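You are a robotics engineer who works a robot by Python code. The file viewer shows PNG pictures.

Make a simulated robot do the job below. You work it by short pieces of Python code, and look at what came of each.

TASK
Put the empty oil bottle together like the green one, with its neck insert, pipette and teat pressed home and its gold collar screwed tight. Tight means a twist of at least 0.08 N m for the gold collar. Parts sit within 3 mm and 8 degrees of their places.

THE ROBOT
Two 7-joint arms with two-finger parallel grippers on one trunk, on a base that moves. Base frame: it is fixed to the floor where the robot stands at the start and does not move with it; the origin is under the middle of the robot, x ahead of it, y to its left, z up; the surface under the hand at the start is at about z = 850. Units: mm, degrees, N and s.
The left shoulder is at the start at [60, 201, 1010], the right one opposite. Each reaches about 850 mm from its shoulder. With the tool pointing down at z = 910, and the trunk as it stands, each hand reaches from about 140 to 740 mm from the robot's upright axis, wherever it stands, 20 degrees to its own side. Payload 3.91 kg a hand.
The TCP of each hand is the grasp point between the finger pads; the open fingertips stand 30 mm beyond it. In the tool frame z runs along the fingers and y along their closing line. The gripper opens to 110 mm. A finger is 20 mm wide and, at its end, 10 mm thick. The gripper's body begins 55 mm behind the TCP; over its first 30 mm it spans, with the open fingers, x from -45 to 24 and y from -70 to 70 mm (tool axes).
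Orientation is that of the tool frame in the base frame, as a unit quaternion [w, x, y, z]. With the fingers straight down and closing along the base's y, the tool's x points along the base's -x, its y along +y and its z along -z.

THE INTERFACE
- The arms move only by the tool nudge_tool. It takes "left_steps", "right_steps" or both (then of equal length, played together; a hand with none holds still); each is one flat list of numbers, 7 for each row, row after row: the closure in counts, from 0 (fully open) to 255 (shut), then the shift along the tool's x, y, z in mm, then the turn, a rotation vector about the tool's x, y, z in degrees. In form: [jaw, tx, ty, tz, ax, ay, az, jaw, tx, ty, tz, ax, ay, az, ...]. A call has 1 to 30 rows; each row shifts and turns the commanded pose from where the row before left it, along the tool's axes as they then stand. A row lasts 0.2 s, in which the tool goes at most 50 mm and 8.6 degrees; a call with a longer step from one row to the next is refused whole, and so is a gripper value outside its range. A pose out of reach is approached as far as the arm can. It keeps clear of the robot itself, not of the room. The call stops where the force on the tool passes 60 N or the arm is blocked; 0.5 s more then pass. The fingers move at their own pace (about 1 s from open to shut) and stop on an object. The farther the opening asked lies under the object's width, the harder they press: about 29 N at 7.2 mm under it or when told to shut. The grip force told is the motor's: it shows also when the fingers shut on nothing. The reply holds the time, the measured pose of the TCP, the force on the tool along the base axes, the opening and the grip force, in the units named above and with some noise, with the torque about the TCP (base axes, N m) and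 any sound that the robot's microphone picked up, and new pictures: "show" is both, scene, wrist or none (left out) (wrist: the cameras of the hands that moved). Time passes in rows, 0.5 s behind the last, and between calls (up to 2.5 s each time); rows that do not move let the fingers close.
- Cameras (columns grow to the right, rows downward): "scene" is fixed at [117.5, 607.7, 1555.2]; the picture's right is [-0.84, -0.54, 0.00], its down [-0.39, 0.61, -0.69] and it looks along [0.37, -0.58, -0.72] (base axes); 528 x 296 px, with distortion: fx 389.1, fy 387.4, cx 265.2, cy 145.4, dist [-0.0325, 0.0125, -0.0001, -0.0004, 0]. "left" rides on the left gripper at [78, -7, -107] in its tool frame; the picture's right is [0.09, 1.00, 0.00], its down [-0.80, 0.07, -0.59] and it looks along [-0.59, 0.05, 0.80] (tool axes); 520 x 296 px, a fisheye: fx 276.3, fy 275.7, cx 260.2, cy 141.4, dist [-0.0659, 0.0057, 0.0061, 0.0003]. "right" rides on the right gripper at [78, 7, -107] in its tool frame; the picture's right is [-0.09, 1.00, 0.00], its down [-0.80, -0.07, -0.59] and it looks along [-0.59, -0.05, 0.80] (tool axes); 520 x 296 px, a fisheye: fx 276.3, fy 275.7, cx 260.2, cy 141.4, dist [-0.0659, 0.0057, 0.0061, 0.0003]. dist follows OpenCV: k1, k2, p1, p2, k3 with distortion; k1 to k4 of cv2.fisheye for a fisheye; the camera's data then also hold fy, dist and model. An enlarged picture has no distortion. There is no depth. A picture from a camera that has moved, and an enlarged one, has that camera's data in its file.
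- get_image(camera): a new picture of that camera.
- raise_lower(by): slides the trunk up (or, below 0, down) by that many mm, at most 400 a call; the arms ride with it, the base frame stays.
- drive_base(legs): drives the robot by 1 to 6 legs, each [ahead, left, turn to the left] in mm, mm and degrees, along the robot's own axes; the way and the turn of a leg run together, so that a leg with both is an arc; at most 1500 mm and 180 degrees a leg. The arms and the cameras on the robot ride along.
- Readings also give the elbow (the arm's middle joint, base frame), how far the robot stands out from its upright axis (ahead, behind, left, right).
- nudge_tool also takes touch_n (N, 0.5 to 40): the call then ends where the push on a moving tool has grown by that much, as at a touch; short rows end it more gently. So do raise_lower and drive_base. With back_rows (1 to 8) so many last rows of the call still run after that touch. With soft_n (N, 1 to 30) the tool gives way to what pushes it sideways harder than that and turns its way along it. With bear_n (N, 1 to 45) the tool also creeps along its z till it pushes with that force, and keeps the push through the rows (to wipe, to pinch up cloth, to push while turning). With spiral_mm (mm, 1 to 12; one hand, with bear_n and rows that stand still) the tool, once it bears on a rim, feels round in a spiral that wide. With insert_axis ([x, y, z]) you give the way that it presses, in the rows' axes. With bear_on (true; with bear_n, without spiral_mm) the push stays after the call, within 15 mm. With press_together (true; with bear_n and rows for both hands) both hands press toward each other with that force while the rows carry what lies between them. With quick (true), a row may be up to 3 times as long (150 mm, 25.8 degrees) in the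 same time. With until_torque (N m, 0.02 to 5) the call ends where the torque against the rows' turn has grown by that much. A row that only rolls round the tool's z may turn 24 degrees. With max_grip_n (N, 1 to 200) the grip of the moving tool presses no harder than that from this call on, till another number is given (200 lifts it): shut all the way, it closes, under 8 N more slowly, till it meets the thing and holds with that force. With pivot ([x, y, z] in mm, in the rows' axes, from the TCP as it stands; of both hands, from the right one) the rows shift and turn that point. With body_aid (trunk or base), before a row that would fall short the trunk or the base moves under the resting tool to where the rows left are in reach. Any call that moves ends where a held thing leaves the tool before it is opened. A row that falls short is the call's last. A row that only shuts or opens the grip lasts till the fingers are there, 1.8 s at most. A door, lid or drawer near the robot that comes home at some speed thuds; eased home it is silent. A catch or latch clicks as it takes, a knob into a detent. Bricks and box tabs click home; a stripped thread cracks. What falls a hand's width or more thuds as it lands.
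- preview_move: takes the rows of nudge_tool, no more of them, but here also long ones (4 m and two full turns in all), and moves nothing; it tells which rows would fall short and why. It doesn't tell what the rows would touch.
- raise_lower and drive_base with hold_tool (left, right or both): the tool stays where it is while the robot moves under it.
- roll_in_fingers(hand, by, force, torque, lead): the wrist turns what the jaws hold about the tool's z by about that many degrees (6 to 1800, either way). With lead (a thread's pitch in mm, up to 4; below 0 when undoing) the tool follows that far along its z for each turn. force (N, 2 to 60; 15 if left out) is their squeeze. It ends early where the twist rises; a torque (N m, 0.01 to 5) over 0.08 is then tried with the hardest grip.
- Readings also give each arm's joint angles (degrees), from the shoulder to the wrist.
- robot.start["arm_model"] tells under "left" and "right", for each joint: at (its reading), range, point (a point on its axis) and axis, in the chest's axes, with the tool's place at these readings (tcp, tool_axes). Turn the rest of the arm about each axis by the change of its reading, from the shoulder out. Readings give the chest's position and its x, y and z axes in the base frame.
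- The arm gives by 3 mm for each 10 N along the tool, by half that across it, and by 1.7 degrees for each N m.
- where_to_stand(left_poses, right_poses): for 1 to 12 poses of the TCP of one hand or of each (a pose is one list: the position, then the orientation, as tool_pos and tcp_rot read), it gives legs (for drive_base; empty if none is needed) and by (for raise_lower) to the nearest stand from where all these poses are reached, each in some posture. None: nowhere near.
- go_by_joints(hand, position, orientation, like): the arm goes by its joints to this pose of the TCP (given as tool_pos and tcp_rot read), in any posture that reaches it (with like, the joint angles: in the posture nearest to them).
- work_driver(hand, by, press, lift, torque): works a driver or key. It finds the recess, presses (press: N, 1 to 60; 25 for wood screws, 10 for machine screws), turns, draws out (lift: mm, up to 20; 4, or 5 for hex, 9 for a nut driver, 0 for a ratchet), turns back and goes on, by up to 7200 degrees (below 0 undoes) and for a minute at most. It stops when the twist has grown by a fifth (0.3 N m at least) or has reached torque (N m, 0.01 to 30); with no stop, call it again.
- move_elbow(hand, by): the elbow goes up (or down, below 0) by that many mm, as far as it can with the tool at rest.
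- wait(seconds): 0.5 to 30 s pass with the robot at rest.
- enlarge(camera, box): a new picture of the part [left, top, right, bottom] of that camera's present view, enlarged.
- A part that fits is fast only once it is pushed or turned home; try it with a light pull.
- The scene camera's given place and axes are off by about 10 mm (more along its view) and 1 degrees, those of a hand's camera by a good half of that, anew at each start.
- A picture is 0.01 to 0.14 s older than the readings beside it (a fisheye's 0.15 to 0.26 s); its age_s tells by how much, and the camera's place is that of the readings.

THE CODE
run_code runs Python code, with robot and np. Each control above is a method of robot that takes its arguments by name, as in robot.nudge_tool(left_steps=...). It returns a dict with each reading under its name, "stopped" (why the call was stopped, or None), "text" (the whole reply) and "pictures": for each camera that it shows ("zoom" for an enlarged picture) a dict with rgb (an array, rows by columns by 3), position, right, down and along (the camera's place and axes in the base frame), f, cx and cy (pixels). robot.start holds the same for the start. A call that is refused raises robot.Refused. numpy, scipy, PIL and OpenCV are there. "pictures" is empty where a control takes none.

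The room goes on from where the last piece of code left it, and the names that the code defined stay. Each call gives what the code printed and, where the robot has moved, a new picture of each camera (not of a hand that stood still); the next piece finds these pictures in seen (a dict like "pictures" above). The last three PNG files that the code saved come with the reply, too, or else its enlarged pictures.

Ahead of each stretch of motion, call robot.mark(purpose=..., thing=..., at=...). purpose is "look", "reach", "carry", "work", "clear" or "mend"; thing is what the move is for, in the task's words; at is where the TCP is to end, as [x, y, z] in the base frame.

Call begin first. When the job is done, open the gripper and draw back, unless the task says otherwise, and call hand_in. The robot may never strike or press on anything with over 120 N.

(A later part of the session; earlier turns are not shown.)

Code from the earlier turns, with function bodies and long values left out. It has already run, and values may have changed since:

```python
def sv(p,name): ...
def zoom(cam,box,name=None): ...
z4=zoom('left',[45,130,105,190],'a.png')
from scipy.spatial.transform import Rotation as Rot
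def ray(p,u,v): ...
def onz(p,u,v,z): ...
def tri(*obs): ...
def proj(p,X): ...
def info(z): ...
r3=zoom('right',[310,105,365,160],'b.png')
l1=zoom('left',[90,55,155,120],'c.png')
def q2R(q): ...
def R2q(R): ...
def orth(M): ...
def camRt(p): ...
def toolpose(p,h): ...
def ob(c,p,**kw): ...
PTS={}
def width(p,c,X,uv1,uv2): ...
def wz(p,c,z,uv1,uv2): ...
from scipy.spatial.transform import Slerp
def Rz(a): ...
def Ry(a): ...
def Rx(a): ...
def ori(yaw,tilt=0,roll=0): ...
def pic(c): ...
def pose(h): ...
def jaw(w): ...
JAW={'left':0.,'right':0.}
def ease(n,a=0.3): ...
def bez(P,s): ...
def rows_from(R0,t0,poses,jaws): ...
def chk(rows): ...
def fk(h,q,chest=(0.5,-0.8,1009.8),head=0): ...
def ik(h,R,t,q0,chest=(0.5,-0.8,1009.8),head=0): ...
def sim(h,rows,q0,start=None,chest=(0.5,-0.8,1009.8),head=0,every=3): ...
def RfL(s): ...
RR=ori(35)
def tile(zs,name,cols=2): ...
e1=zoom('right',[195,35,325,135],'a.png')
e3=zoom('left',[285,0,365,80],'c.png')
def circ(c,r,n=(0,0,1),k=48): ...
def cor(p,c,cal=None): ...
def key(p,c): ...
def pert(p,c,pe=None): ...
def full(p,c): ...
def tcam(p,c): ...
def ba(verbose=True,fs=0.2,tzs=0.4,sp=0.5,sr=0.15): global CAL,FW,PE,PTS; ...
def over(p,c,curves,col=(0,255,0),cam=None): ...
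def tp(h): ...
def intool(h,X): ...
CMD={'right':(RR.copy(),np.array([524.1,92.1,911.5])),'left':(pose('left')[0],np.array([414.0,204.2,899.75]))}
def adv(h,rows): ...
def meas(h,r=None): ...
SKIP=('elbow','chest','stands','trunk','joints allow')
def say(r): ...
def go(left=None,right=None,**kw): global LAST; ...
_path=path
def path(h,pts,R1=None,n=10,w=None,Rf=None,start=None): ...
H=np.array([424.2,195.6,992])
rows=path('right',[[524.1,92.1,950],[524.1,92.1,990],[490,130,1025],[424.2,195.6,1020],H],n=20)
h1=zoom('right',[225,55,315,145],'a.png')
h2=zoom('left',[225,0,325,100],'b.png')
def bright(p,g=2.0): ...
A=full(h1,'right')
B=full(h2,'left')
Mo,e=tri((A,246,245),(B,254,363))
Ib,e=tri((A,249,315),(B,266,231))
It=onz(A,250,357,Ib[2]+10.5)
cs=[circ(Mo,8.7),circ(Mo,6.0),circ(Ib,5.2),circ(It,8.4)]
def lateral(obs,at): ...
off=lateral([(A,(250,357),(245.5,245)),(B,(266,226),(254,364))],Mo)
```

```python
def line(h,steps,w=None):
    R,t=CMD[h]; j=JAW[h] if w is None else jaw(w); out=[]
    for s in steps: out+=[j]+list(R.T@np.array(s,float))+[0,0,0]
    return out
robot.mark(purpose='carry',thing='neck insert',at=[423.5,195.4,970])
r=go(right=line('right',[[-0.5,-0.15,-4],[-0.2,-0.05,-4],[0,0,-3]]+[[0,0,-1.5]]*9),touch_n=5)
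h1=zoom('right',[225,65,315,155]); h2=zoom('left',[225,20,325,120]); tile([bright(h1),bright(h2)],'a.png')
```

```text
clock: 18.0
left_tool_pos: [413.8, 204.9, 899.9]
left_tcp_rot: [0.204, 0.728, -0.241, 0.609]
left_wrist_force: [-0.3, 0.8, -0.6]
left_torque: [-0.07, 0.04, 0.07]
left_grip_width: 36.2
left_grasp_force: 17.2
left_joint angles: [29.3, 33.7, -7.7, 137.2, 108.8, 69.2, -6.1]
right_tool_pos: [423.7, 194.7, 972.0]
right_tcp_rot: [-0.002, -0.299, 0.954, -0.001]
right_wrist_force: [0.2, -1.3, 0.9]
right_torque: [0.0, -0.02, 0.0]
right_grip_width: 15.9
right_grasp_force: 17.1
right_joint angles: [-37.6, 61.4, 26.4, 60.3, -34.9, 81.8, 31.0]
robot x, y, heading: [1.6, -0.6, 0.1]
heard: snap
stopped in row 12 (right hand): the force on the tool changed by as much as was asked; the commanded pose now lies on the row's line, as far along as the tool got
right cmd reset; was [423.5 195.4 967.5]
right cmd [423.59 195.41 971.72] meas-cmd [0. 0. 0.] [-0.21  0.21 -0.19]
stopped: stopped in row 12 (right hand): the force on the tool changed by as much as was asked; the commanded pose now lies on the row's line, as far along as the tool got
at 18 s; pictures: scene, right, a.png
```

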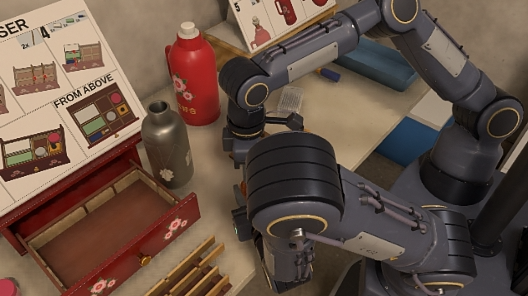

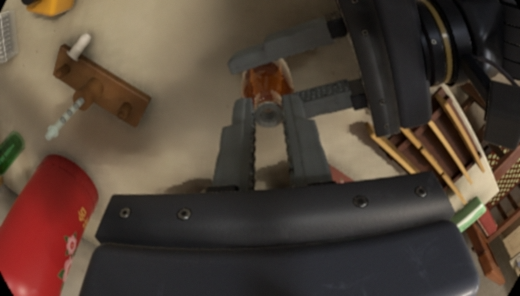

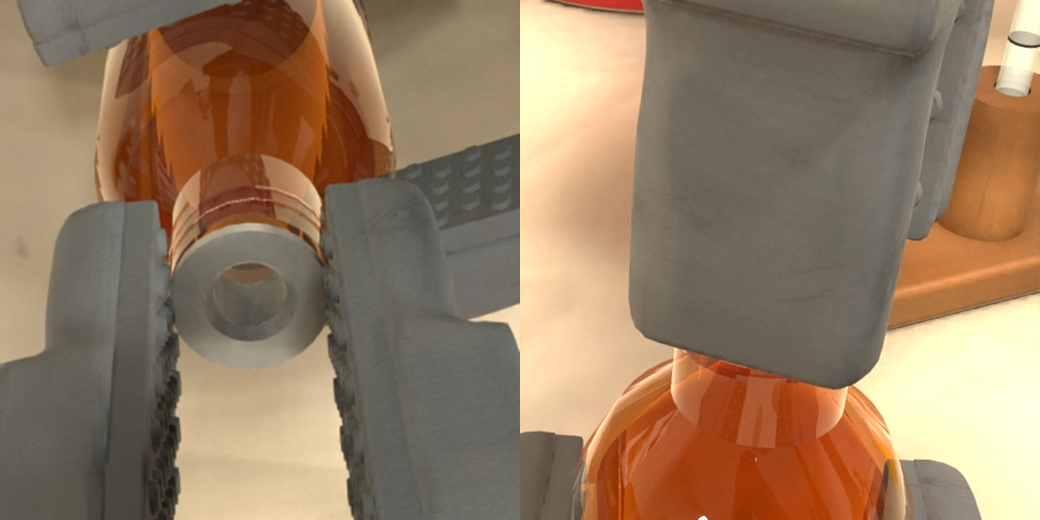

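```python
robot.mark(purpose='work',thing='neck insert',at=[423.5,195.4,970])
r=go(right=line('right',[[0,0,-1.2]]*3+[[0,0,0]]*2))
h1=zoom('right',[225,65,315,155]); h2=zoom('left',[225,20,325,120]); tile([bright(h1),bright(h2)],'a.png')
```

```text
clock: 19.0
left_tool_pos: [413.5, 204.8, 899.8]
left_tcp_rot: [0.204, 0.729, -0.242, 0.608]
left_wrist_force: [0.4, 1.2, 0.0]
left_mean force: [-0.14, 1.17, -0.03]
left_torque: [-0.05, 0.02, 0.01]
left_grip_width: 36.2
left_grasp_force: 17.5
left_joint angles: [29.2, 33.8, -7.7, 137.2, 108.8, 69.1, -6.2]
right_tool_pos: [423.4, 194.5, 971.9]
right_tcp_rot: [-0.001, -0.299, 0.954, 0.0]
right_wrist_force: [-0.9, -0.8, 8.2]
right_mean force: [-1.31, -0.81, 8.75]
right_torque: [0.01, 0.05, -0.03]
right_grip_width: 15.9
right_grasp_force: 17.0
right_joint angles: [-37.5, 61.3, 26.3, 60.5, -34.9, 81.5, 31.0]
robot x, y, heading: [1.6, -0.6, 0.1]
heard: pop
right cmd reset; was [423.59 195.41 968.12]
right cmd [423.92 195.21 971.74] meas-cmd [0. 0. 0.] [-0.05  0.08 -0.2 ]
stopped: None
at 19 s; pictures: scene, a.png
```

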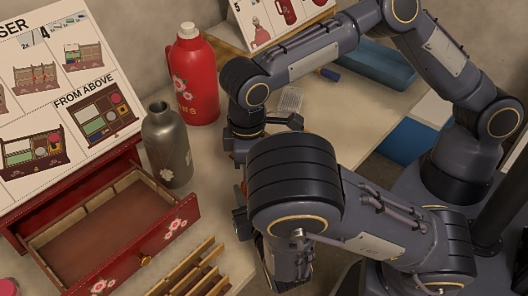

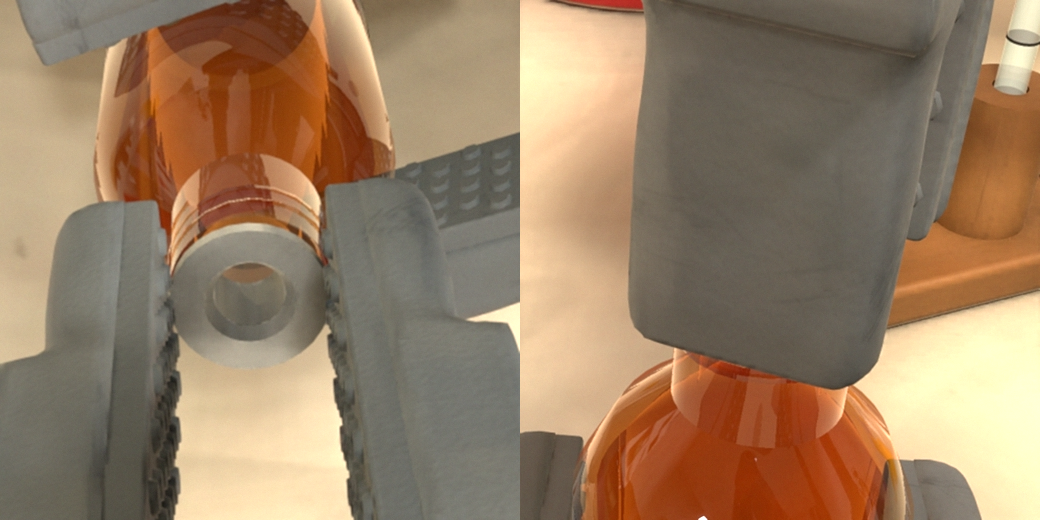

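```python
CMD['right']=(CMD['right'][0],np.array([423.6,195.2,968.4]))
def go(left=None,right=None,**kw):
    global LAST
    k={}
    if left is not None: k['left_steps']=[float(x) for x in left]
    if right is not None: k['right_steps']=[float(x) for x in right]
    r=robot.nudge_tool(**k,**kw); LAST=r; say(r)
    for h,rows in (('left',left),('right',right)):
        if rows is None: continue
        JAW[h]=rows[-7]; adv(h,rows); Rm,tm=meas(h,r)
        if r['stopped'] or 'bear_n' in kw or 'soft_n' in kw or np.linalg.norm(tm-CMD[h][1])>10:
            print(h,'cmd reset; was',CMD[h][1]); CMD[h]=(CMD[h][0] if Rot.from_matrix(Rm@CMD[h][0].T).magnitude()<0.015 else Rm,tm)
        print(h,'cmd',CMD[h][1],'meas-cmd',tm-CMD[h][1],np.degrees(Rot.from_matrix(Rm@CMD[h][0].T).as_rotvec()))
    return r
r=go(right=line('right',[[0,0,2.2],[0,0,1.8],[0,0,1.2]]+[[0,0,0]]*3))
h3=zoom('right',[225,65,315,155]); h4=zoom('left',[225,20,325,120]); tile([bright(h3),bright(h4)],'a.png')
```

```text
clock: 20.3
left_tool_pos: [414.6, 204.3, 900.7]
left_tcp_rot: [0.204, 0.728, -0.241, 0.609]
left_wrist_force: [0.9, 0.1, 2.1]
left_mean force: [0.27, -0.91, 1.28]
left_torque: [-0.04, -0.02, 0.03]
left_grip_width: 36.2
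left_grasp_force: 17.7
left_joint angles: [29.2, 33.6, -7.7, 137.3, 108.8, 69.1, -6.2]
right_tool_pos: [423.6, 194.4, 972.5]
right_tcp_rot: [-0.001, -0.299, 0.954, -0.001]
right_wrist_force: [-0.1, -0.4, -1.8]
right_mean force: [0.08, 0.11, -1.66]
right_torque: [0.0, 0.01, 0.01]
right_grip_width: 15.9
right_grasp_force: 17.0
right_joint angles: [-37.6, 61.3, 26.3, 60.3, -34.8, 81.8, 31.0]
robot x, y, heading: [1.6, -0.6, 0.1]
heard: snap
right cmd [423.6 195.2 973.6] meas-cmd [ 0.42 -0.04 -1.81] [-0.22  0.09 -0.19]
at 20 s; pictures: scene, a.png
```

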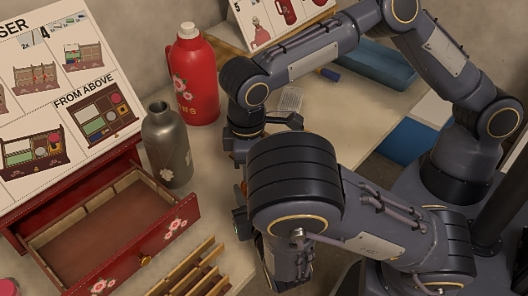

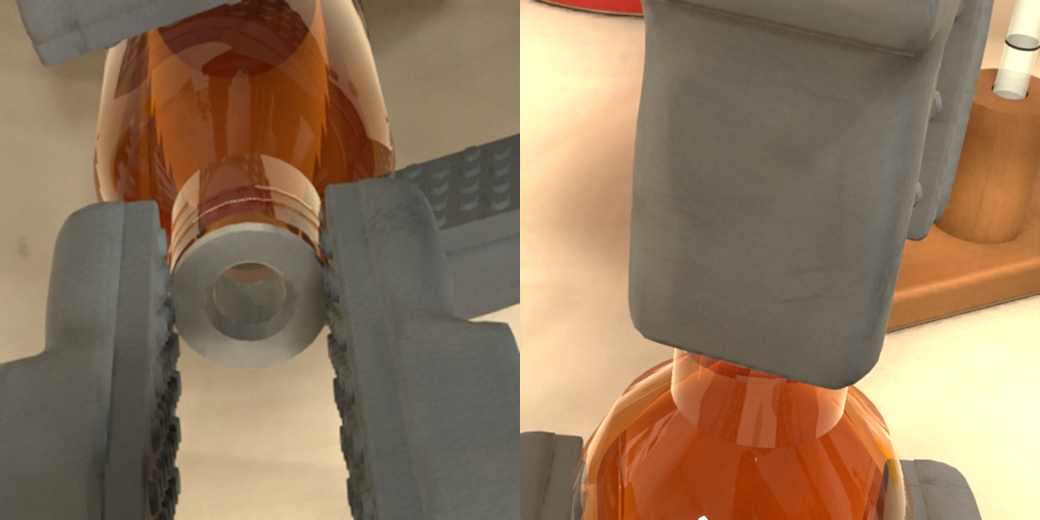

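```python
robot.mark(purpose='clear',thing='neck insert',at=[423.6,195.2,985])
r=go(right=line('right',[[0,0,-1.4]])+line('right',[[0,0,0]],w=22))
robot.mark(purpose='reach',thing='pipette',at=[518.8,50.2,972])
t=CMD['right'][1]
rows=path('right',[t+[0,0,35],[480,110,1015],[518.6,50.3,1010],[518.6,50.3,986]],n=16)
print(chk(rows))
r=go(right=rows)
i1=zoom('right',[225,55,315,145],'a.png'); i2=zoom('left',[245,40,305,100],'b.png'); i3=zoom('scene',[225,105,285,160],'c.png')
```

```text
clock: 21.5
left_tool_pos: [415.5, 204.4, 900.9]
left_tcp_rot: [0.202, 0.728, -0.24, 0.609]
left_wrist_force: [-0.1, 0.7, 0.0]
left_torque: [-0.03, 0.02, 0.0]
left_grip_width: 36.2
left_grasp_force: 17.3
left_joint angles: [29.2, 33.7, -7.7, 137.3, 108.8, 69.1, -6.2]
right_tool_pos: [423.1, 194.6, 972.7]
right_tcp_rot: [-0.002, -0.299, 0.954, -0.001]
right_wrist_force: [0.8, 0.4, 0.5]
right_torque: [-0.02, 0.0, 0.02]
right_grip_width: 21.9
right_grasp_force: 0.0
right_joint angles: [-37.6, 61.3, 26.3, 60.4, -34.7, 81.8, 31.0]
robot x, y, heading: [1.6, -0.6, 0.1]
right cmd [423.6 195.2 972.2] meas-cmd [ 0.17 -0.13 -0.46] [-0.26  0.17 -0.19]
(16, np.float64(20.9), np.float64(0.0))
clock: 25.1
left_tool_pos: [415.5, 204.3, 901.0]
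left_tcp_rot: [0.203, 0.728, -0.241, 0.609]
left_wrist_force: [0.1, 0.7, 0.2]
left_torque: [0.02, 0.0, -0.04]
left_grip_width: 36.2
left_grasp_force: 16.6
left_joint angles: [29.3, 33.7, -7.7, 137.2, 108.7, 69.2, -6.2]
right_tool_pos: [518.3, 51.4, 985.9]
right_tcp_rot: [-0.002, -0.299, 0.954, -0.001]
right_wrist_force: [-0.3, 0.5, 0.2]
right_torque: [0.0, 0.05, 0.0]
right_grip_width: 21.9
right_grasp_force: 0.1
right_joint angles: [-21.3, 52.8, 23.9, 63.4, -34.8, 82.3, 13.4]
robot x, y, heading: [1.6, -0.6, 0.1]
right cmd [518.6  50.3 986. ] meas-cmd [ 0.36  0.66 -0.46] [-0.27  0.25 -0.11]
at 25 s; pictures: scene, right, a.png, b.png, c.png
```

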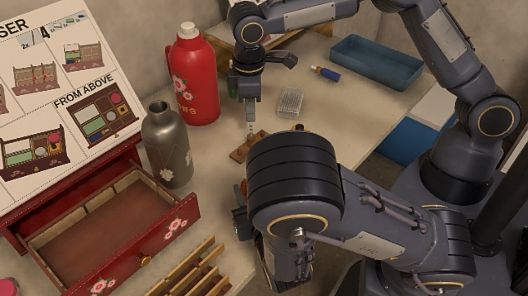

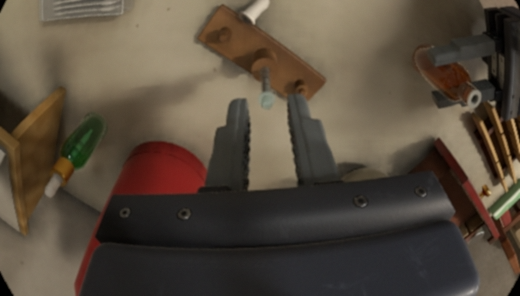

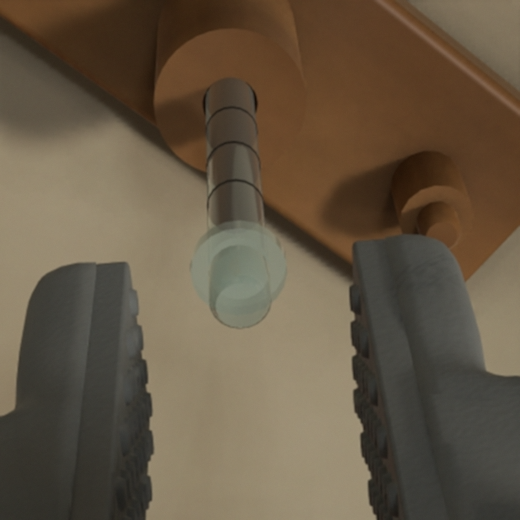

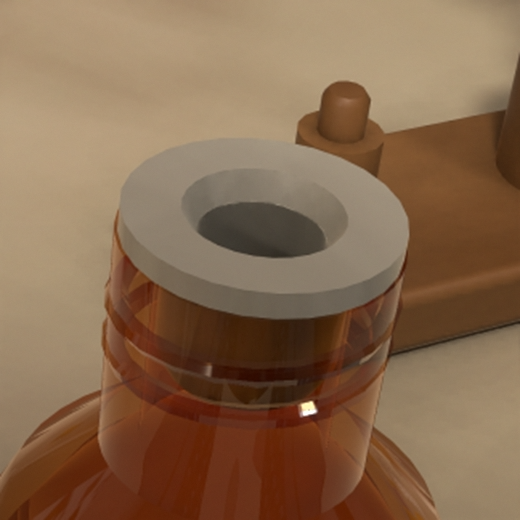

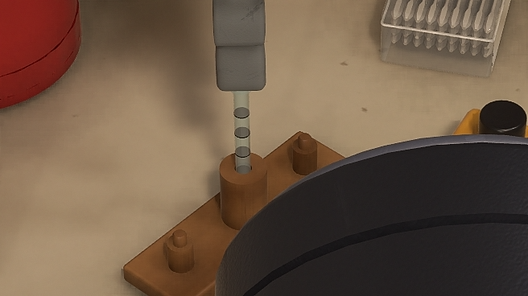

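```python
ob('right',i1,pip=(243,300,3),pfl=(239,266,2),hold=(230,103,2)); ob('right',e1,pfl=(66,229,2)); ob('left',e3,pfl=(221,10,2)); ob('left',l1,pfl=(143,412,2)); ob('right',r3,pfl=(279,352,2))
ba(sr=0.12)
print('flange in tool',intool('right',PTS['pfl']),'top',intool('right',PTS['pip']),'holder',intool('right',PTS['hold']))
i4=zoom('right',[225,0,285,60],'a.png'); i5=zoom('left',[330,40,385,95],'b.png'); i6=zoom('right',[35,105,135,205],'c.png')
```

```text
scene [ 3.57  3.93 -6.22  0.98 -0.4  -0.8  -0.01] +- [4.8  5.11 6.68 0.32 0.3  0.41 0.2 ]
left [-2.   -5.75 -5.04 -0.23 -0.45  0.17  0.03] +- [0.37 0.51 0.71 0.15 0.12 0.1  0.2 ]
right [-5.47  0.61 -6.35  0.34  0.12  0.49  0.01] +- [0.52 0.52 0.72 0.16 0.17 0.11 0.19]
finger [ 9.5  29.65  0.82] rms 0.5875091471056161
hold [519.35  49.92 889.56] +- [0.47 0.37 0.7 ]
ins [524.91  92.19 884.05] +- [0.43 0.33 0.63]
mouth [424.32 195.66 941.51] +- [0.41 0.42 0.47]
peg [512.79   7.57 879.45] +- [0.69 0.63 0.92]
pfl [519.28  49.79 940.92] +- [0.45 0.32 0.67]
pip [518.97  50.01 949.66] +- [0.49 0.32 0.74]
ycap [428.31 -30.38 906.21] +- [0.84 0.85 1.6 ]
left [ 306.6  293.9 1013.2] [ 0.45  0.83 -0.17  0.05  0.07  0.04]
left [ 314.9  297.  1281.3] [ 0.05  0.06 -0.17  0.03  0.03  0.01]
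left [345.2 264.2 995.6] [-0.79 -0.74 -0.11  0.01 -0.04 -0.03]
right [ 297.3  -35.4 1222.2] [ 0.08 -0.02 -0.15 -0.01 -0.03  0.01]
right [ 452.3   12.2 1092.8] [-0.08  0.23  0.05  0.02  0.02 -0.  ]
right [ 456.3   53.8 1019.3] [ 0.63  0.4   0.43  0.01 -0.02  0.  ]
right [ 458.3   52.9 1072.7] [-0.33 -0.77  0.12 -0.02  0.05 -0.02]
  resid left peg 288 [1.21 1.61]
flange in tool [ 0.41 -0.56 44.31] top [ 0.6  -0.22 35.58] holder [-0.14 -0.42 95.68]
at 25 s; pictures: a.png, b.png, c.png
```

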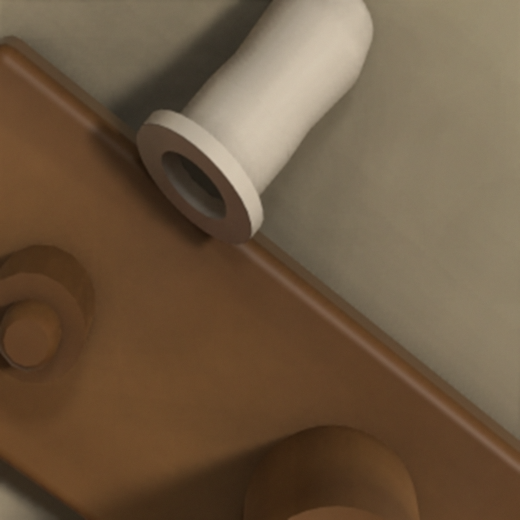

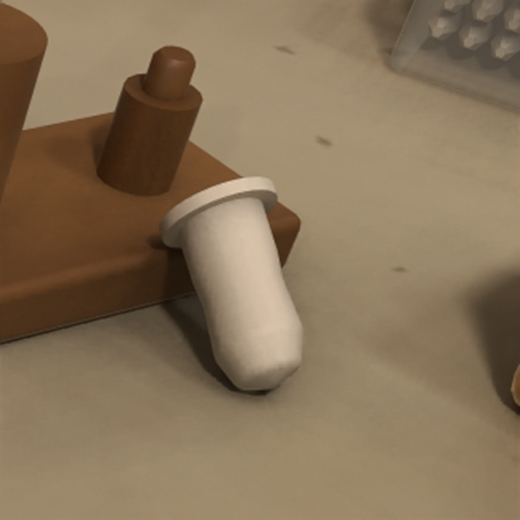

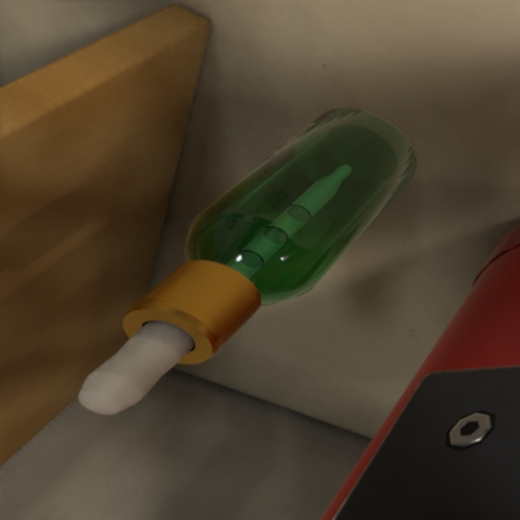

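```python
j=jaw(18)
r=go(right=[j,0.2,-0.2,4,0,0,0, j,0.2,-0.2,5.3,0,0,0, j,0,0,3,0,0,0]+[255,0,0,0,0,0,0]*2,max_grip_n=16)
j1=zoom('right',[225,55,315,145],'a.png'); j2=zoom('left',[290,0,360,70],'b.png')
```

```text
clock: 27.8
left_tool_pos: [415.5, 204.2, 901.0]
left_tcp_rot: [0.203, 0.728, -0.241, 0.609]
left_wrist_force: [-0.3, 0.0, 0.4]
left_mean force: [-0.12, -0.01, -0.09]
left_torque: [0.01, 0.04, 0.02]
left_grip_width: 36.2
left_grasp_force: 17.1
left_joint angles: [29.2, 33.6, -7.7, 137.2, 108.7, 69.1, -6.1]
right_tool_pos: [518.1, 50.1, 974.3]
right_tcp_rot: [-0.001, -0.299, 0.954, 0.002]
right_wrist_force: [0.2, -1.1, 2.5]
right_mean force: [0.63, -0.23, 2.25]
right_torque: [0.0, -0.04, 0.01]
right_grip_width: 5.7
right_grasp_force: 18.0
right_joint angles: [-19.9, 53.3, 25.2, 65.3, -36.1, 80.6, 14.3]
robot x, y, heading: [1.6, -0.6, 0.1]
right cmd [518.5   49.74 973.7 ] meas-cmd [-0.12  0.57  0.45] [ 0.1   0.14 -0.19]
at 28 s; pictures: scene, right, a.png, b.png
```

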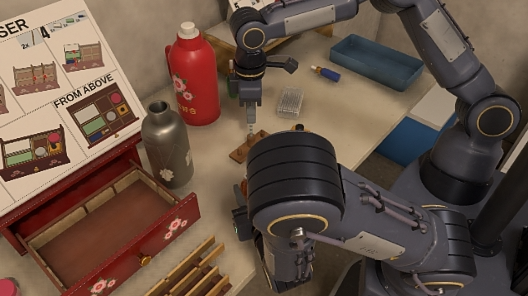

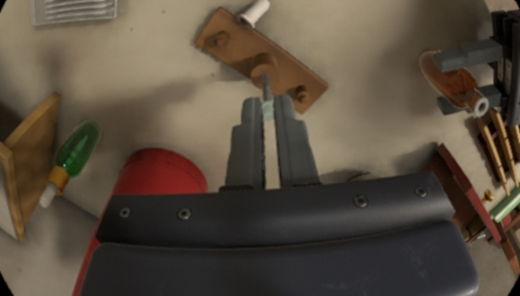

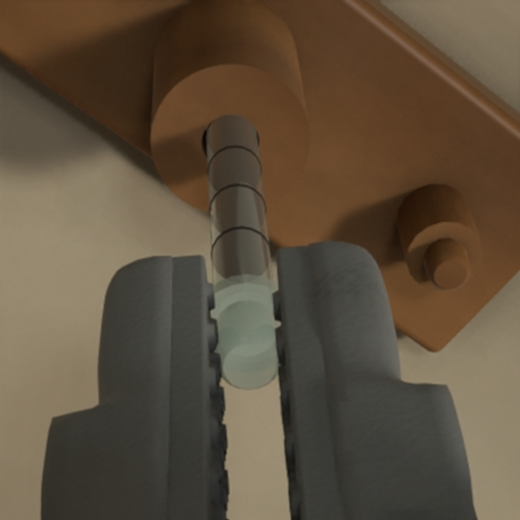

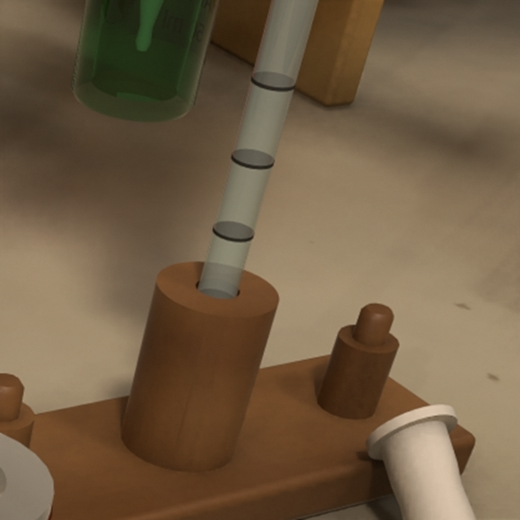

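```python
def poly(h,segs,R1=None,n=20,w=None,rs=(0,1),Rf=None,a=0.3):
    "chain of Bezier segments, timed by arc length; the turn happens over the part rs of the way"
    R0,t0=CMD[h]; P=[t0]
    for sg in segs:
        p0=P[-1]; P+=[bez([p0]+list(sg),s) for s in np.linspace(0,1,60)[1:]]
    P=np.array(P); d=np.r_[0,np.cumsum(np.linalg.norm(np.diff(P,axis=0),axis=1))]; d/=d[-1]
    sl=Slerp([0,1],Rot.from_matrix([R0,R0 if R1 is None else R1])); poses=[]
    for s in np.clip(ease(n,a),0,1):
        u=float(np.clip((s-rs[0])/(rs[1]-rs[0]),0,1))
        if rs!=(0,1): u=0.5*u+0.5*(3*u*u-2*u**3)
        poses.append((Rf(u) if Rf else sl(u).as_matrix(),np.array([np.interp(s,d,P[:,k]) for k in range(3)])))
    return rows_from(R0,t0,poses,[JAW[h] if w is None else jaw(w)]*n)
t=CMD['right'][1].copy()
NK=np.array([423.9,195.2])
rows=poly('right',[[t+[0,0,40]],[t+[0,0,105],[440,170,1085],[NK[0],NK[1],1085],[NK[0],NK[1],1068]]],n=22)
print(chk(rows))
robot.mark(purpose='carry',thing='pipette',at=[423.9,195.2,975])
r=go(right=rows)
k1=zoom('right',[225,35,305,115],'a.png'); k2=zoom('left',[225,0,325,100],'b.png')
```

```text
(22, np.float64(14.3), np.float64(0.0))
clock: 32.5
left_tool_pos: [415.5, 204.3, 901.0]
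left_tcp_rot: [0.203, 0.728, -0.241, 0.609]
left_wrist_force: [-0.2, -0.7, -0.2]
left_torque: [-0.02, 0.0, 0.03]
left_grip_width: 36.2
left_grasp_force: 17.1
left_joint angles: [29.2, 33.6, -7.7, 137.3, 108.8, 69.1, -6.2]
right_tool_pos: [424.4, 195.9, 1068.6]
right_tcp_rot: [-0.004, -0.299, 0.954, 0.001]
right_wrist_force: [0.1, 0.5, -0.3]
right_torque: [0.02, 0.03, -0.03]
right_grip_width: 5.8
right_grasp_force: 15.6
right_joint angles: [-42.4, 58.8, 25.5, 46.1, -31.5, 96.3, 26.5]
robot x, y, heading: [1.6, -0.6, 0.1]
right cmd [ 423.9  195.2 1068. ] meas-cmd [0.44 0.63 0.39] [-0.02  0.45 -0.15]
at 33 s; pictures: scene, right, a.png, b.png
```

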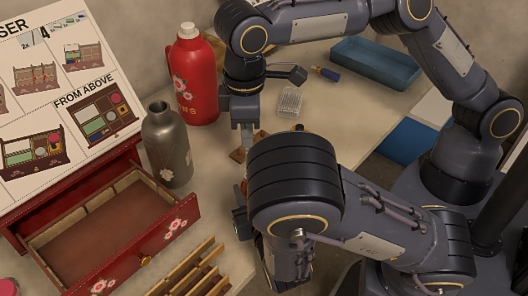

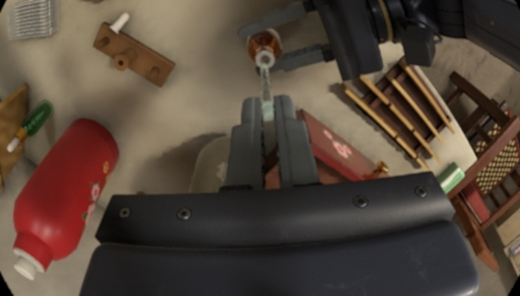

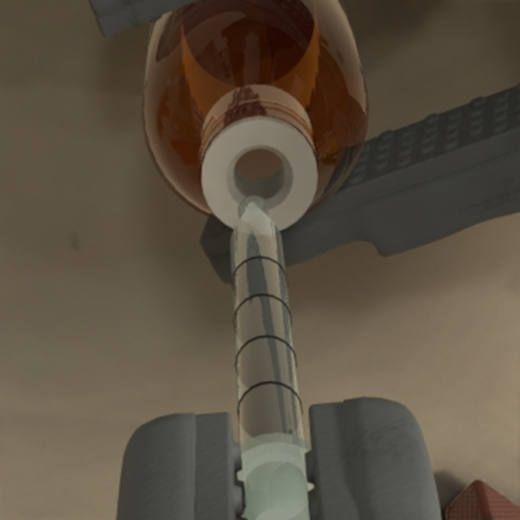

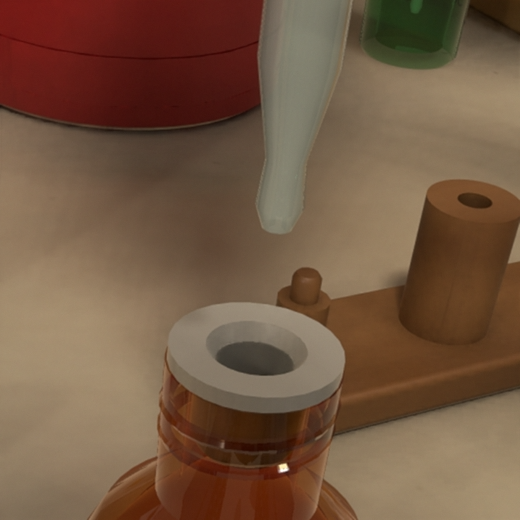

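```python
A=full(k1,'right');B=full(k2,'left')
Ho,e=tri((A,259.5,174.5),(B,257,348)); print('hole',Ho,e)
Tp,e=tri((A,253,208),(B,277,226)); print('tip',Tp,e)
off=lateral([(A,(253,208),(259.5,174.5)),(B,(277,226),(257,348))],Ho); print('tip off',off)
off2=lateral([(A,(258,240),(259.5,174.5)),(B,(306,20),(257,348))],Ho); print('20mm up',off2)
off3=lateral([(A,(275,481),(259.5,174.5))],Ho)
Tc=tcam(k1,'right'); print('flange in tool',onz(Tc,275,480,31),'tip',intool('right',Tp), 'hole',intool('right',Ho))
k3=zoom('right',[0,105,190,295],'a.png'); k4=zoom('scene',[130,10,250,140],'b.png'); k5=zoom('left',[60,0,290,110],'c.png')
```

```text
hole [423.73 196.25 942.94] [0.02, 0.02]
tip [424.77 195.39 954.64] [0.33, 0.33]
lateral [-1.27 -0.26]
tip off [ 0.74 -1.03]
lateral [-0.87 -0.26]
20mm up [ 0.44 -0.75]
lateral [-0.79]
flange in tool [ 1.04 -0.17 31.  ] tip [ -0.89  -1.04 113.54] hole [ -0.61   0.22 125.25]
at 33 s; pictures: a.png, b.png, c.png
```

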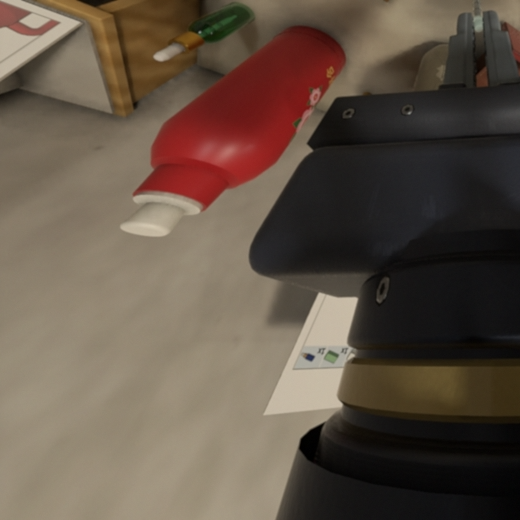

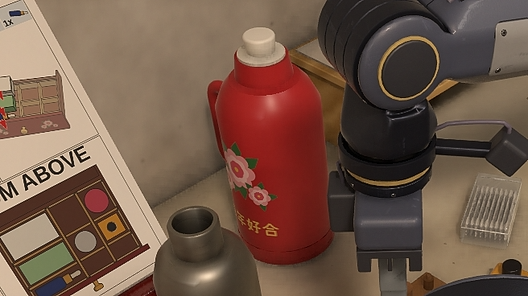

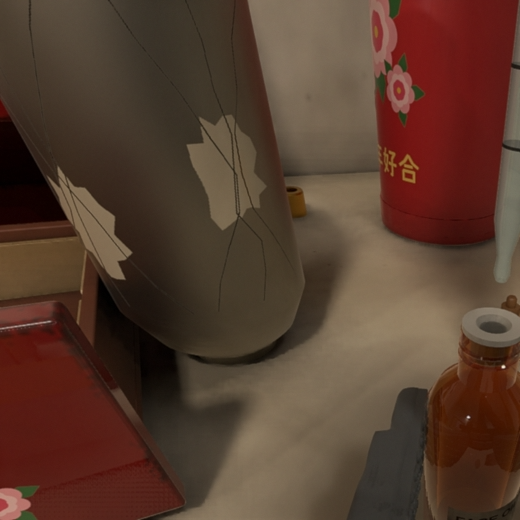

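```python
steps=[[-0.35,0.5,-3],[-0.25,0.4,-5]]+[[0.6/15,0.15/15,-5]]*15+[[0,0,-4],[0,0,-3]]+[[0,0,-1.5]]*5
r=go(right=line('right',steps),touch_n=5)
h3=zoom('right',[225,65,315,155]); h4=zoom('left',[225,20,325,120]); tile([bright(h3),bright(h4)],'a.png')
```

```text
clock: 37.5
left_tool_pos: [415.5, 204.3, 901.0]
left_tcp_rot: [0.202, 0.728, -0.24, 0.609]
left_wrist_force: [0.4, 0.2, -0.3]
left_torque: [-0.02, 0.04, -0.02]
left_grip_width: 36.2
left_grasp_force: 17.3
left_joint angles: [29.2, 33.8, -7.7, 137.2, 108.8, 69.2, -6.3]
right_tool_pos: [423.6, 196.2, 978.0]
right_tcp_rot: [-0.004, -0.299, 0.954, 0.001]
right_wrist_force: [-0.1, 0.0, 0.5]
right_torque: [0.02, 0.0, 0.0]
right_grip_width: 5.8
right_grasp_force: 16.2
right_joint angles: [-38.0, 61.1, 25.8, 59.5, -33.9, 82.3, 30.4]
robot x, y, heading: [1.6, -0.6, 0.1]
stopped in row 22 (right hand): the force on the tool changed by as much as was asked; the commanded pose now lies on the row's line, as far along as the tool got
right cmd reset; was [423.9  196.25 970.5 ]
right cmd [423.91 196.54 977.56] meas-cmd [0. 0. 0.] [-0.05  0.43 -0.18]
at 37 s; pictures: scene, right, a.png
```

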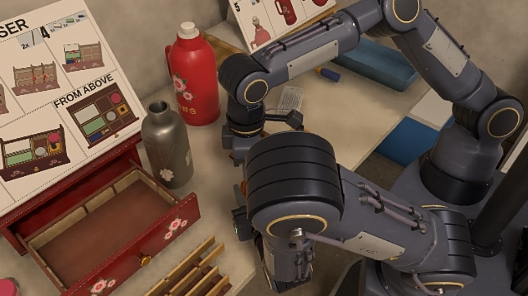

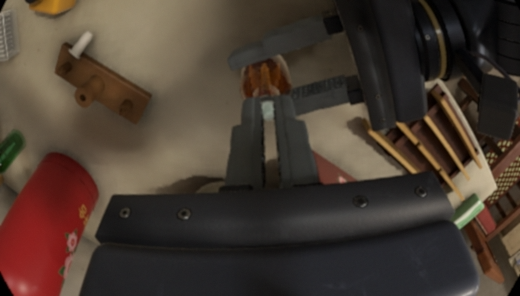

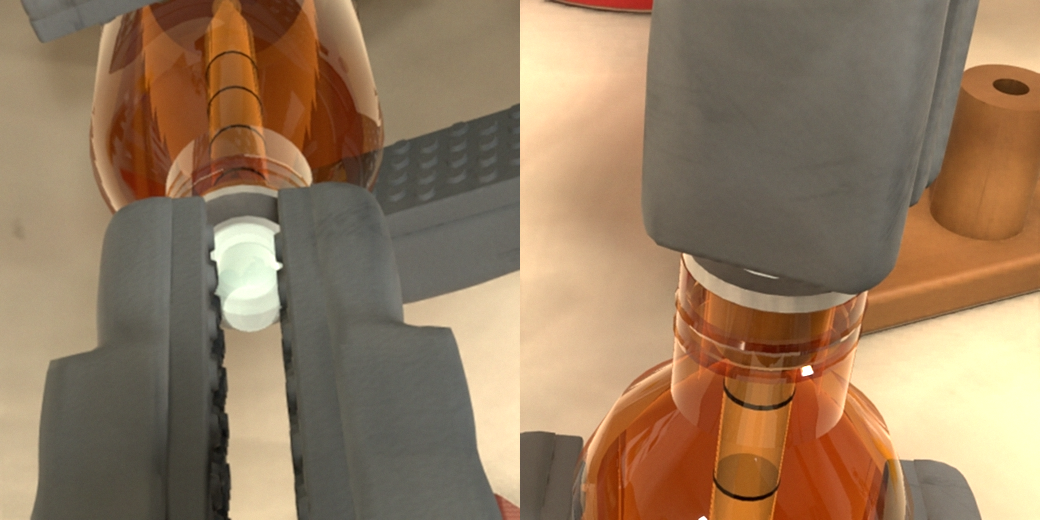

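```python
robot.mark(purpose='work',thing='pipette',at=[423.9,196.4,976])
r=go(right=line('right',[[0,0,-1.3]]*3+[[0,0,0]]*2))
h3=zoom('right',[225,65,315,155]); h4=zoom('left',[225,20,325,120]); tile([bright(h3),bright(h4)],'a.png')
```

```text
clock: 38.5
left_tool_pos: [415.4, 204.3, 900.9]
left_tcp_rot: [0.203, 0.728, -0.241, 0.608]
left_wrist_force: [-0.1, 1.1, 0.2]
left_mean force: [-0.23, 0.71, 0.0]
left_torque: [-0.03, 0.0, 0.02]
left_grip_width: 36.2
left_grasp_force: 17.6
left_joint angles: [29.3, 33.9, -7.7, 137.1, 108.8, 69.2, -6.2]
right_tool_pos: [423.3, 196.3, 977.8]
right_tcp_rot: [-0.003, -0.299, 0.954, 0.001]
right_wrist_force: [-1.3, -2.2, 8.4]
right_mean force: [-0.12, -1.87, 8.11]
right_torque: [-0.03, 0.01, 0.03]
right_grip_width: 5.8
right_grasp_force: 16.1
right_joint angles: [-38.1, 61.2, 25.7, 59.5, -33.9, 82.3, 30.4]
robot x, y, heading: [1.6, -0.6, 0.1]
right cmd [423.91 196.54 973.66] meas-cmd [-0.28  0.14  3.74] [-0.02  0.34 -0.19]
at 39 s; pictures: scene, a.png
```

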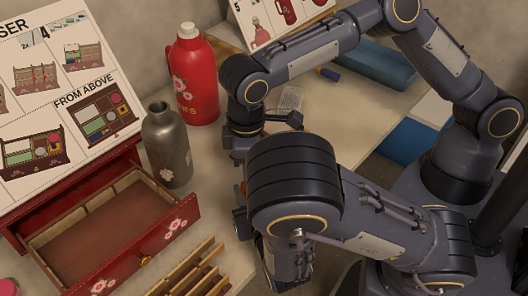

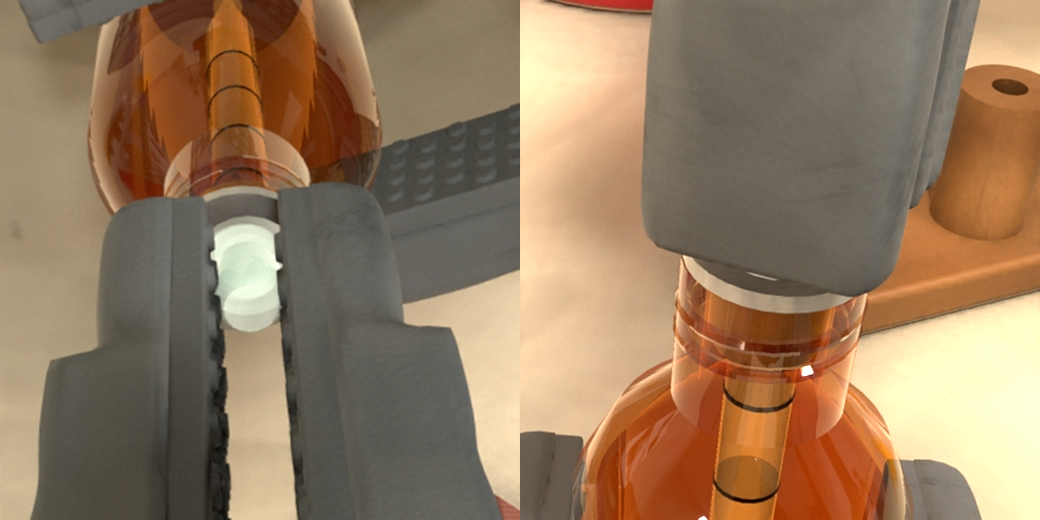

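```python
r=go(right=line('right',[[0,-0.15,-1.1]]*3+[[0,0,0]]*2))
h3=zoom('right',[225,65,315,155]); h4=zoom('left',[225,20,325,120]); tile([bright(h3),bright(h4)],'a.png')
```

```text
clock: 39.6
left_tool_pos: [415.4, 204.3, 900.9]
left_tcp_rot: [0.202, 0.728, -0.24, 0.609]
left_wrist_force: [-0.7, -0.2, 0.1]
left_mean force: [-0.03, 0.45, -0.16]
left_torque: [0.02, -0.01, -0.01]
left_grip_width: 36.2
left_grasp_force: 16.7
left_joint angles: [29.2, 33.9, -7.7, 137.1, 108.8, 69.2, -6.3]
right_tool_pos: [423.1, 195.9, 977.6]
right_tcp_rot: [0.0, -0.299, 0.954, 0.004]
right_wrist_force: [1.1, 0.8, 13.7]
right_mean force: [0.16, 0.75, 14.06]
right_torque: [0.01, -0.03, -0.01]
right_grip_width: 5.8
right_grasp_force: 16.7
right_joint angles: [-37.9, 60.9, 25.7, 60.0, -33.9, 81.7, 30.5]
robot x, y, heading: [1.6, -0.6, 0.1]
right cmd [423.91 196.09 970.36] meas-cmd [-0.49 -0.05  7.27] [ 0.37  0.14 -0.22]
at 40 s; pictures: scene, a.png
```

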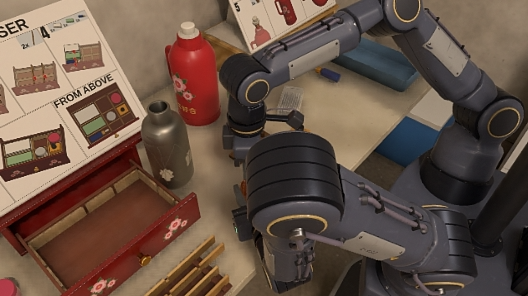

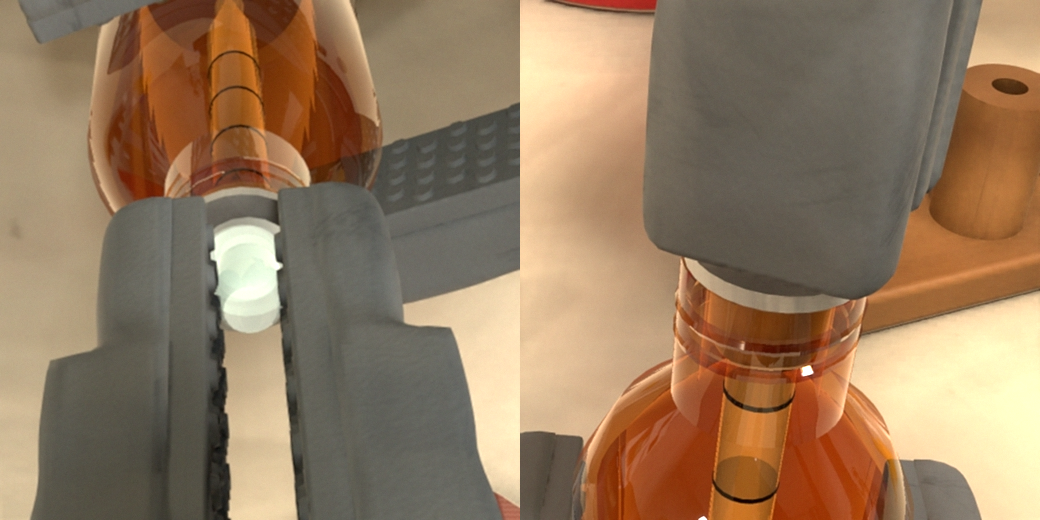

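```python
r=go(right=line('right',[[0,0,3.5],[0,0,3.5],[0,0,1.5],[0,0,1.0]]+[[0,0,0]]*3))
h5=zoom('right',[225,65,315,155]); h6=zoom('left',[225,20,325,120]); tile([bright(h5),bright(h6)],'a.png')
```

```text
clock: 41.1
left_tool_pos: [415.5, 204.4, 901.2]
left_tcp_rot: [0.202, 0.728, -0.24, 0.609]
left_wrist_force: [-0.2, 0.2, 0.3]
left_mean force: [-0.25, -0.37, 0.33]
left_torque: [-0.03, 0.01, -0.01]
left_grip_width: 36.2
left_grasp_force: 17.3
left_joint angles: [29.2, 33.7, -7.7, 137.2, 108.8, 69.2, -6.3]
right_tool_pos: [423.3, 196.6, 981.1]
right_tcp_rot: [-0.003, -0.299, 0.954, 0.001]
right_wrist_force: [0.2, 0.2, -0.1]
right_mean force: [0.67, 0.12, 0.11]
right_torque: [-0.04, -0.03, -0.02]
right_grip_width: 5.8
right_grasp_force: 15.9
right_joint angles: [-38.2, 60.9, 25.6, 59.4, -33.7, 82.5, 30.3]
robot x, y, heading: [1.6, -0.6, 0.1]
right cmd [423.91 196.09 979.86] meas-cmd [-0.45  0.95  0.77] [-0.01  0.36 -0.17]
at 41 s; pictures: scene, a.png
```

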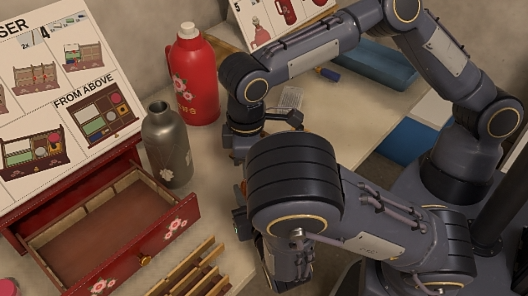

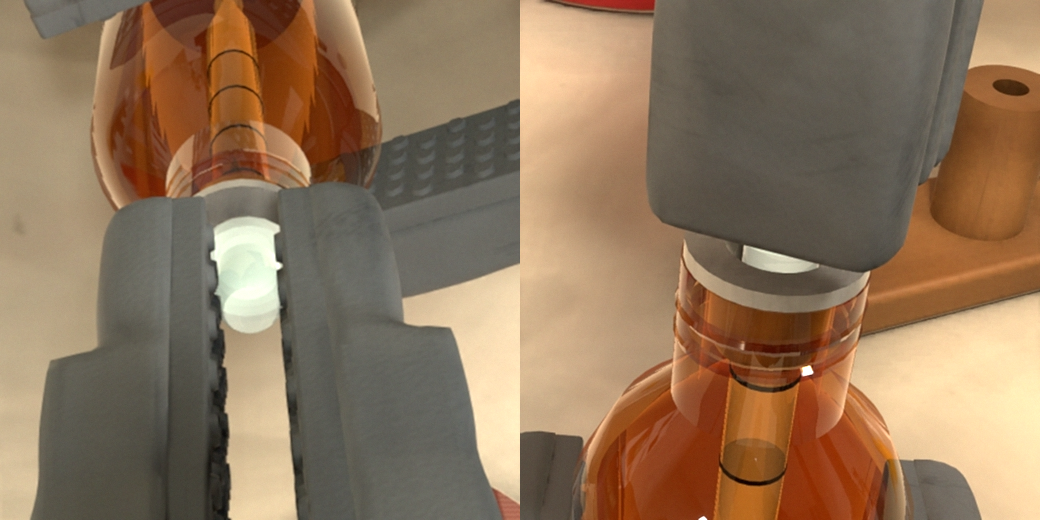

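```python
m1=zoom('left',[245,45,305,105]); m2=zoom('left',[285,0,335,50]); 
tile([bright(m1,1.6),bright(m2,2.5),bright(i6,2.2),bright(z4,1.8)],'a.png')
```

```text
at 41 s; pictures: a.png
```

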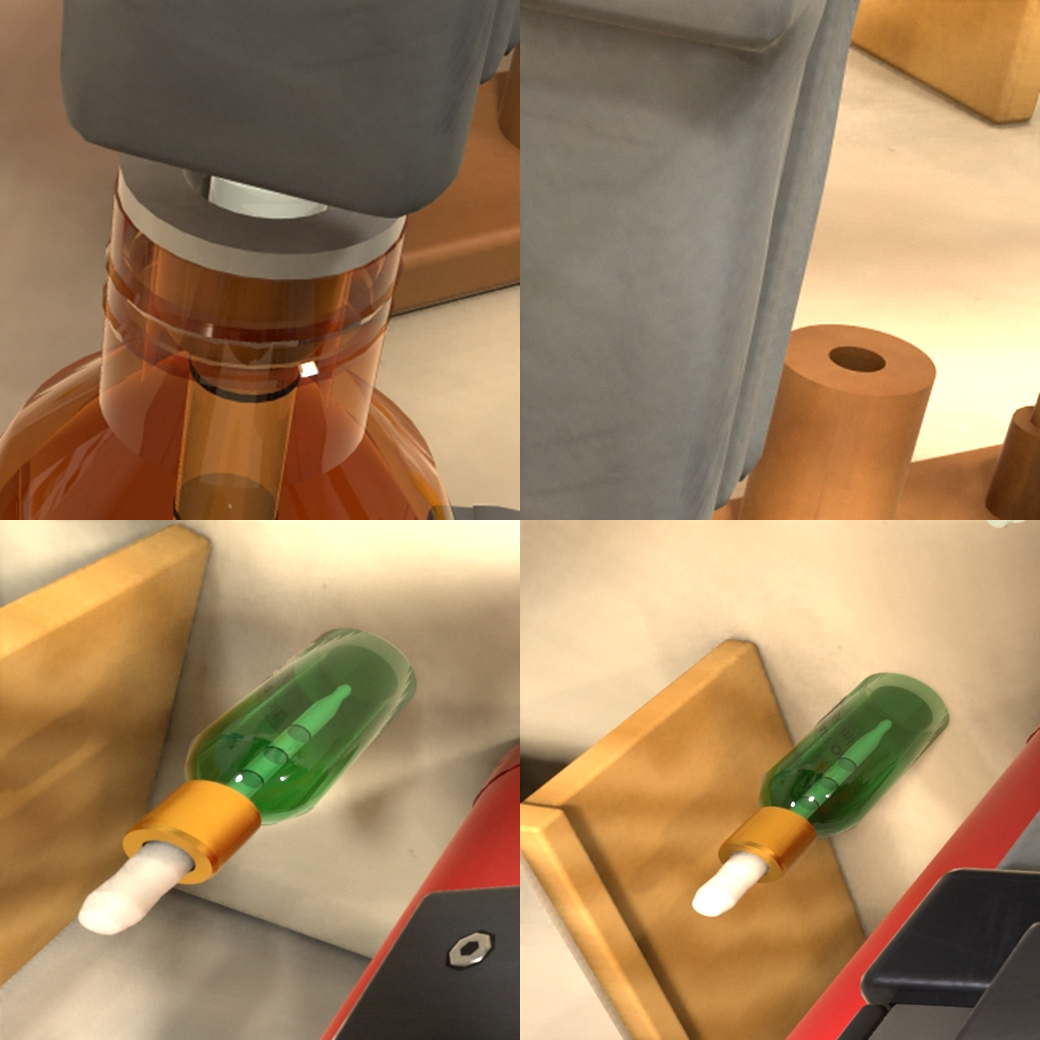

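```python
A=full(i6,'right');B=full(z4,'left');C=full(j2,'left');D=full(e3,'left');E=full(k3,'right')
print('green pip tip',tri((A,346,168),(B,367,202),(C,143,50),(D,118,68)))
print('green ring low',tri((A,297,218),(B,324,250)))
print('green ring 3',tri((A,249,264),(B,287,286)))
print('green collar top',tri((A,167,337),(B,231,341)))
print('green teat tip',tri((A,99,400),(B,187,384),(E,154,58)))
print('green base',tri((C,138,92),(D,113,104)))
print('collar dia',wz(i6,'right',948,(124,320),(211,353)))
print('my tip at seat', Tp[2]-(1068.4-977.7))
A=full(h3,'right');B=full(h4,'left')
print('my rings at 14N',tri((A,238,152),(B,239,392)),tri((A,236,112),(B,226,480)))
Ho2=onz(full(m1,'left'),263,208,943); print(Ho2)
Rr_,tr_=meas('right')
fc=tr_+Rr_@np.array([0.5,0,33.4])
cs=[circ(Ho2,8.5),circ(Ho2,4.9),circ([Ho2[0],Ho2[1],946.3],5.6)]
tile([over(bright(m1,1.6),'left',cs),bright(i1,1.5),bright(j1,1.5),bright(e3,1.5)],'a.png')
```

```text
green pip tip (array([683.35, -94.19, 863.91]), [0.74, 1.06, 0.67, 0.41])
green ring low (array([681.75, -91.75, 896.71]), [1.26, 1.26])
green ring 3 (array([681.07, -91.41, 920.07]), [0.75, 0.75])
green collar top (array([681.55, -92.53, 950.69]), [0.52, 0.52])
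green teat tip (array([680.13, -92.54, 973.82]), [1.23, 0.66, 1.31])
green base (array([683.95, -96.27, 851.41]), [0.09, 0.09])
collar dia 21.278446789686214
my tip at seat 863.938846013312
my rings at 14N (array([422.62, 195.24, 925.1 ]), [1.66, 1.66]) (array([422.66, 195.35, 913.45]), [1.63, 1.63])
[420.97 198.8  943.  ]
at 41 s; pictures: a.png
```

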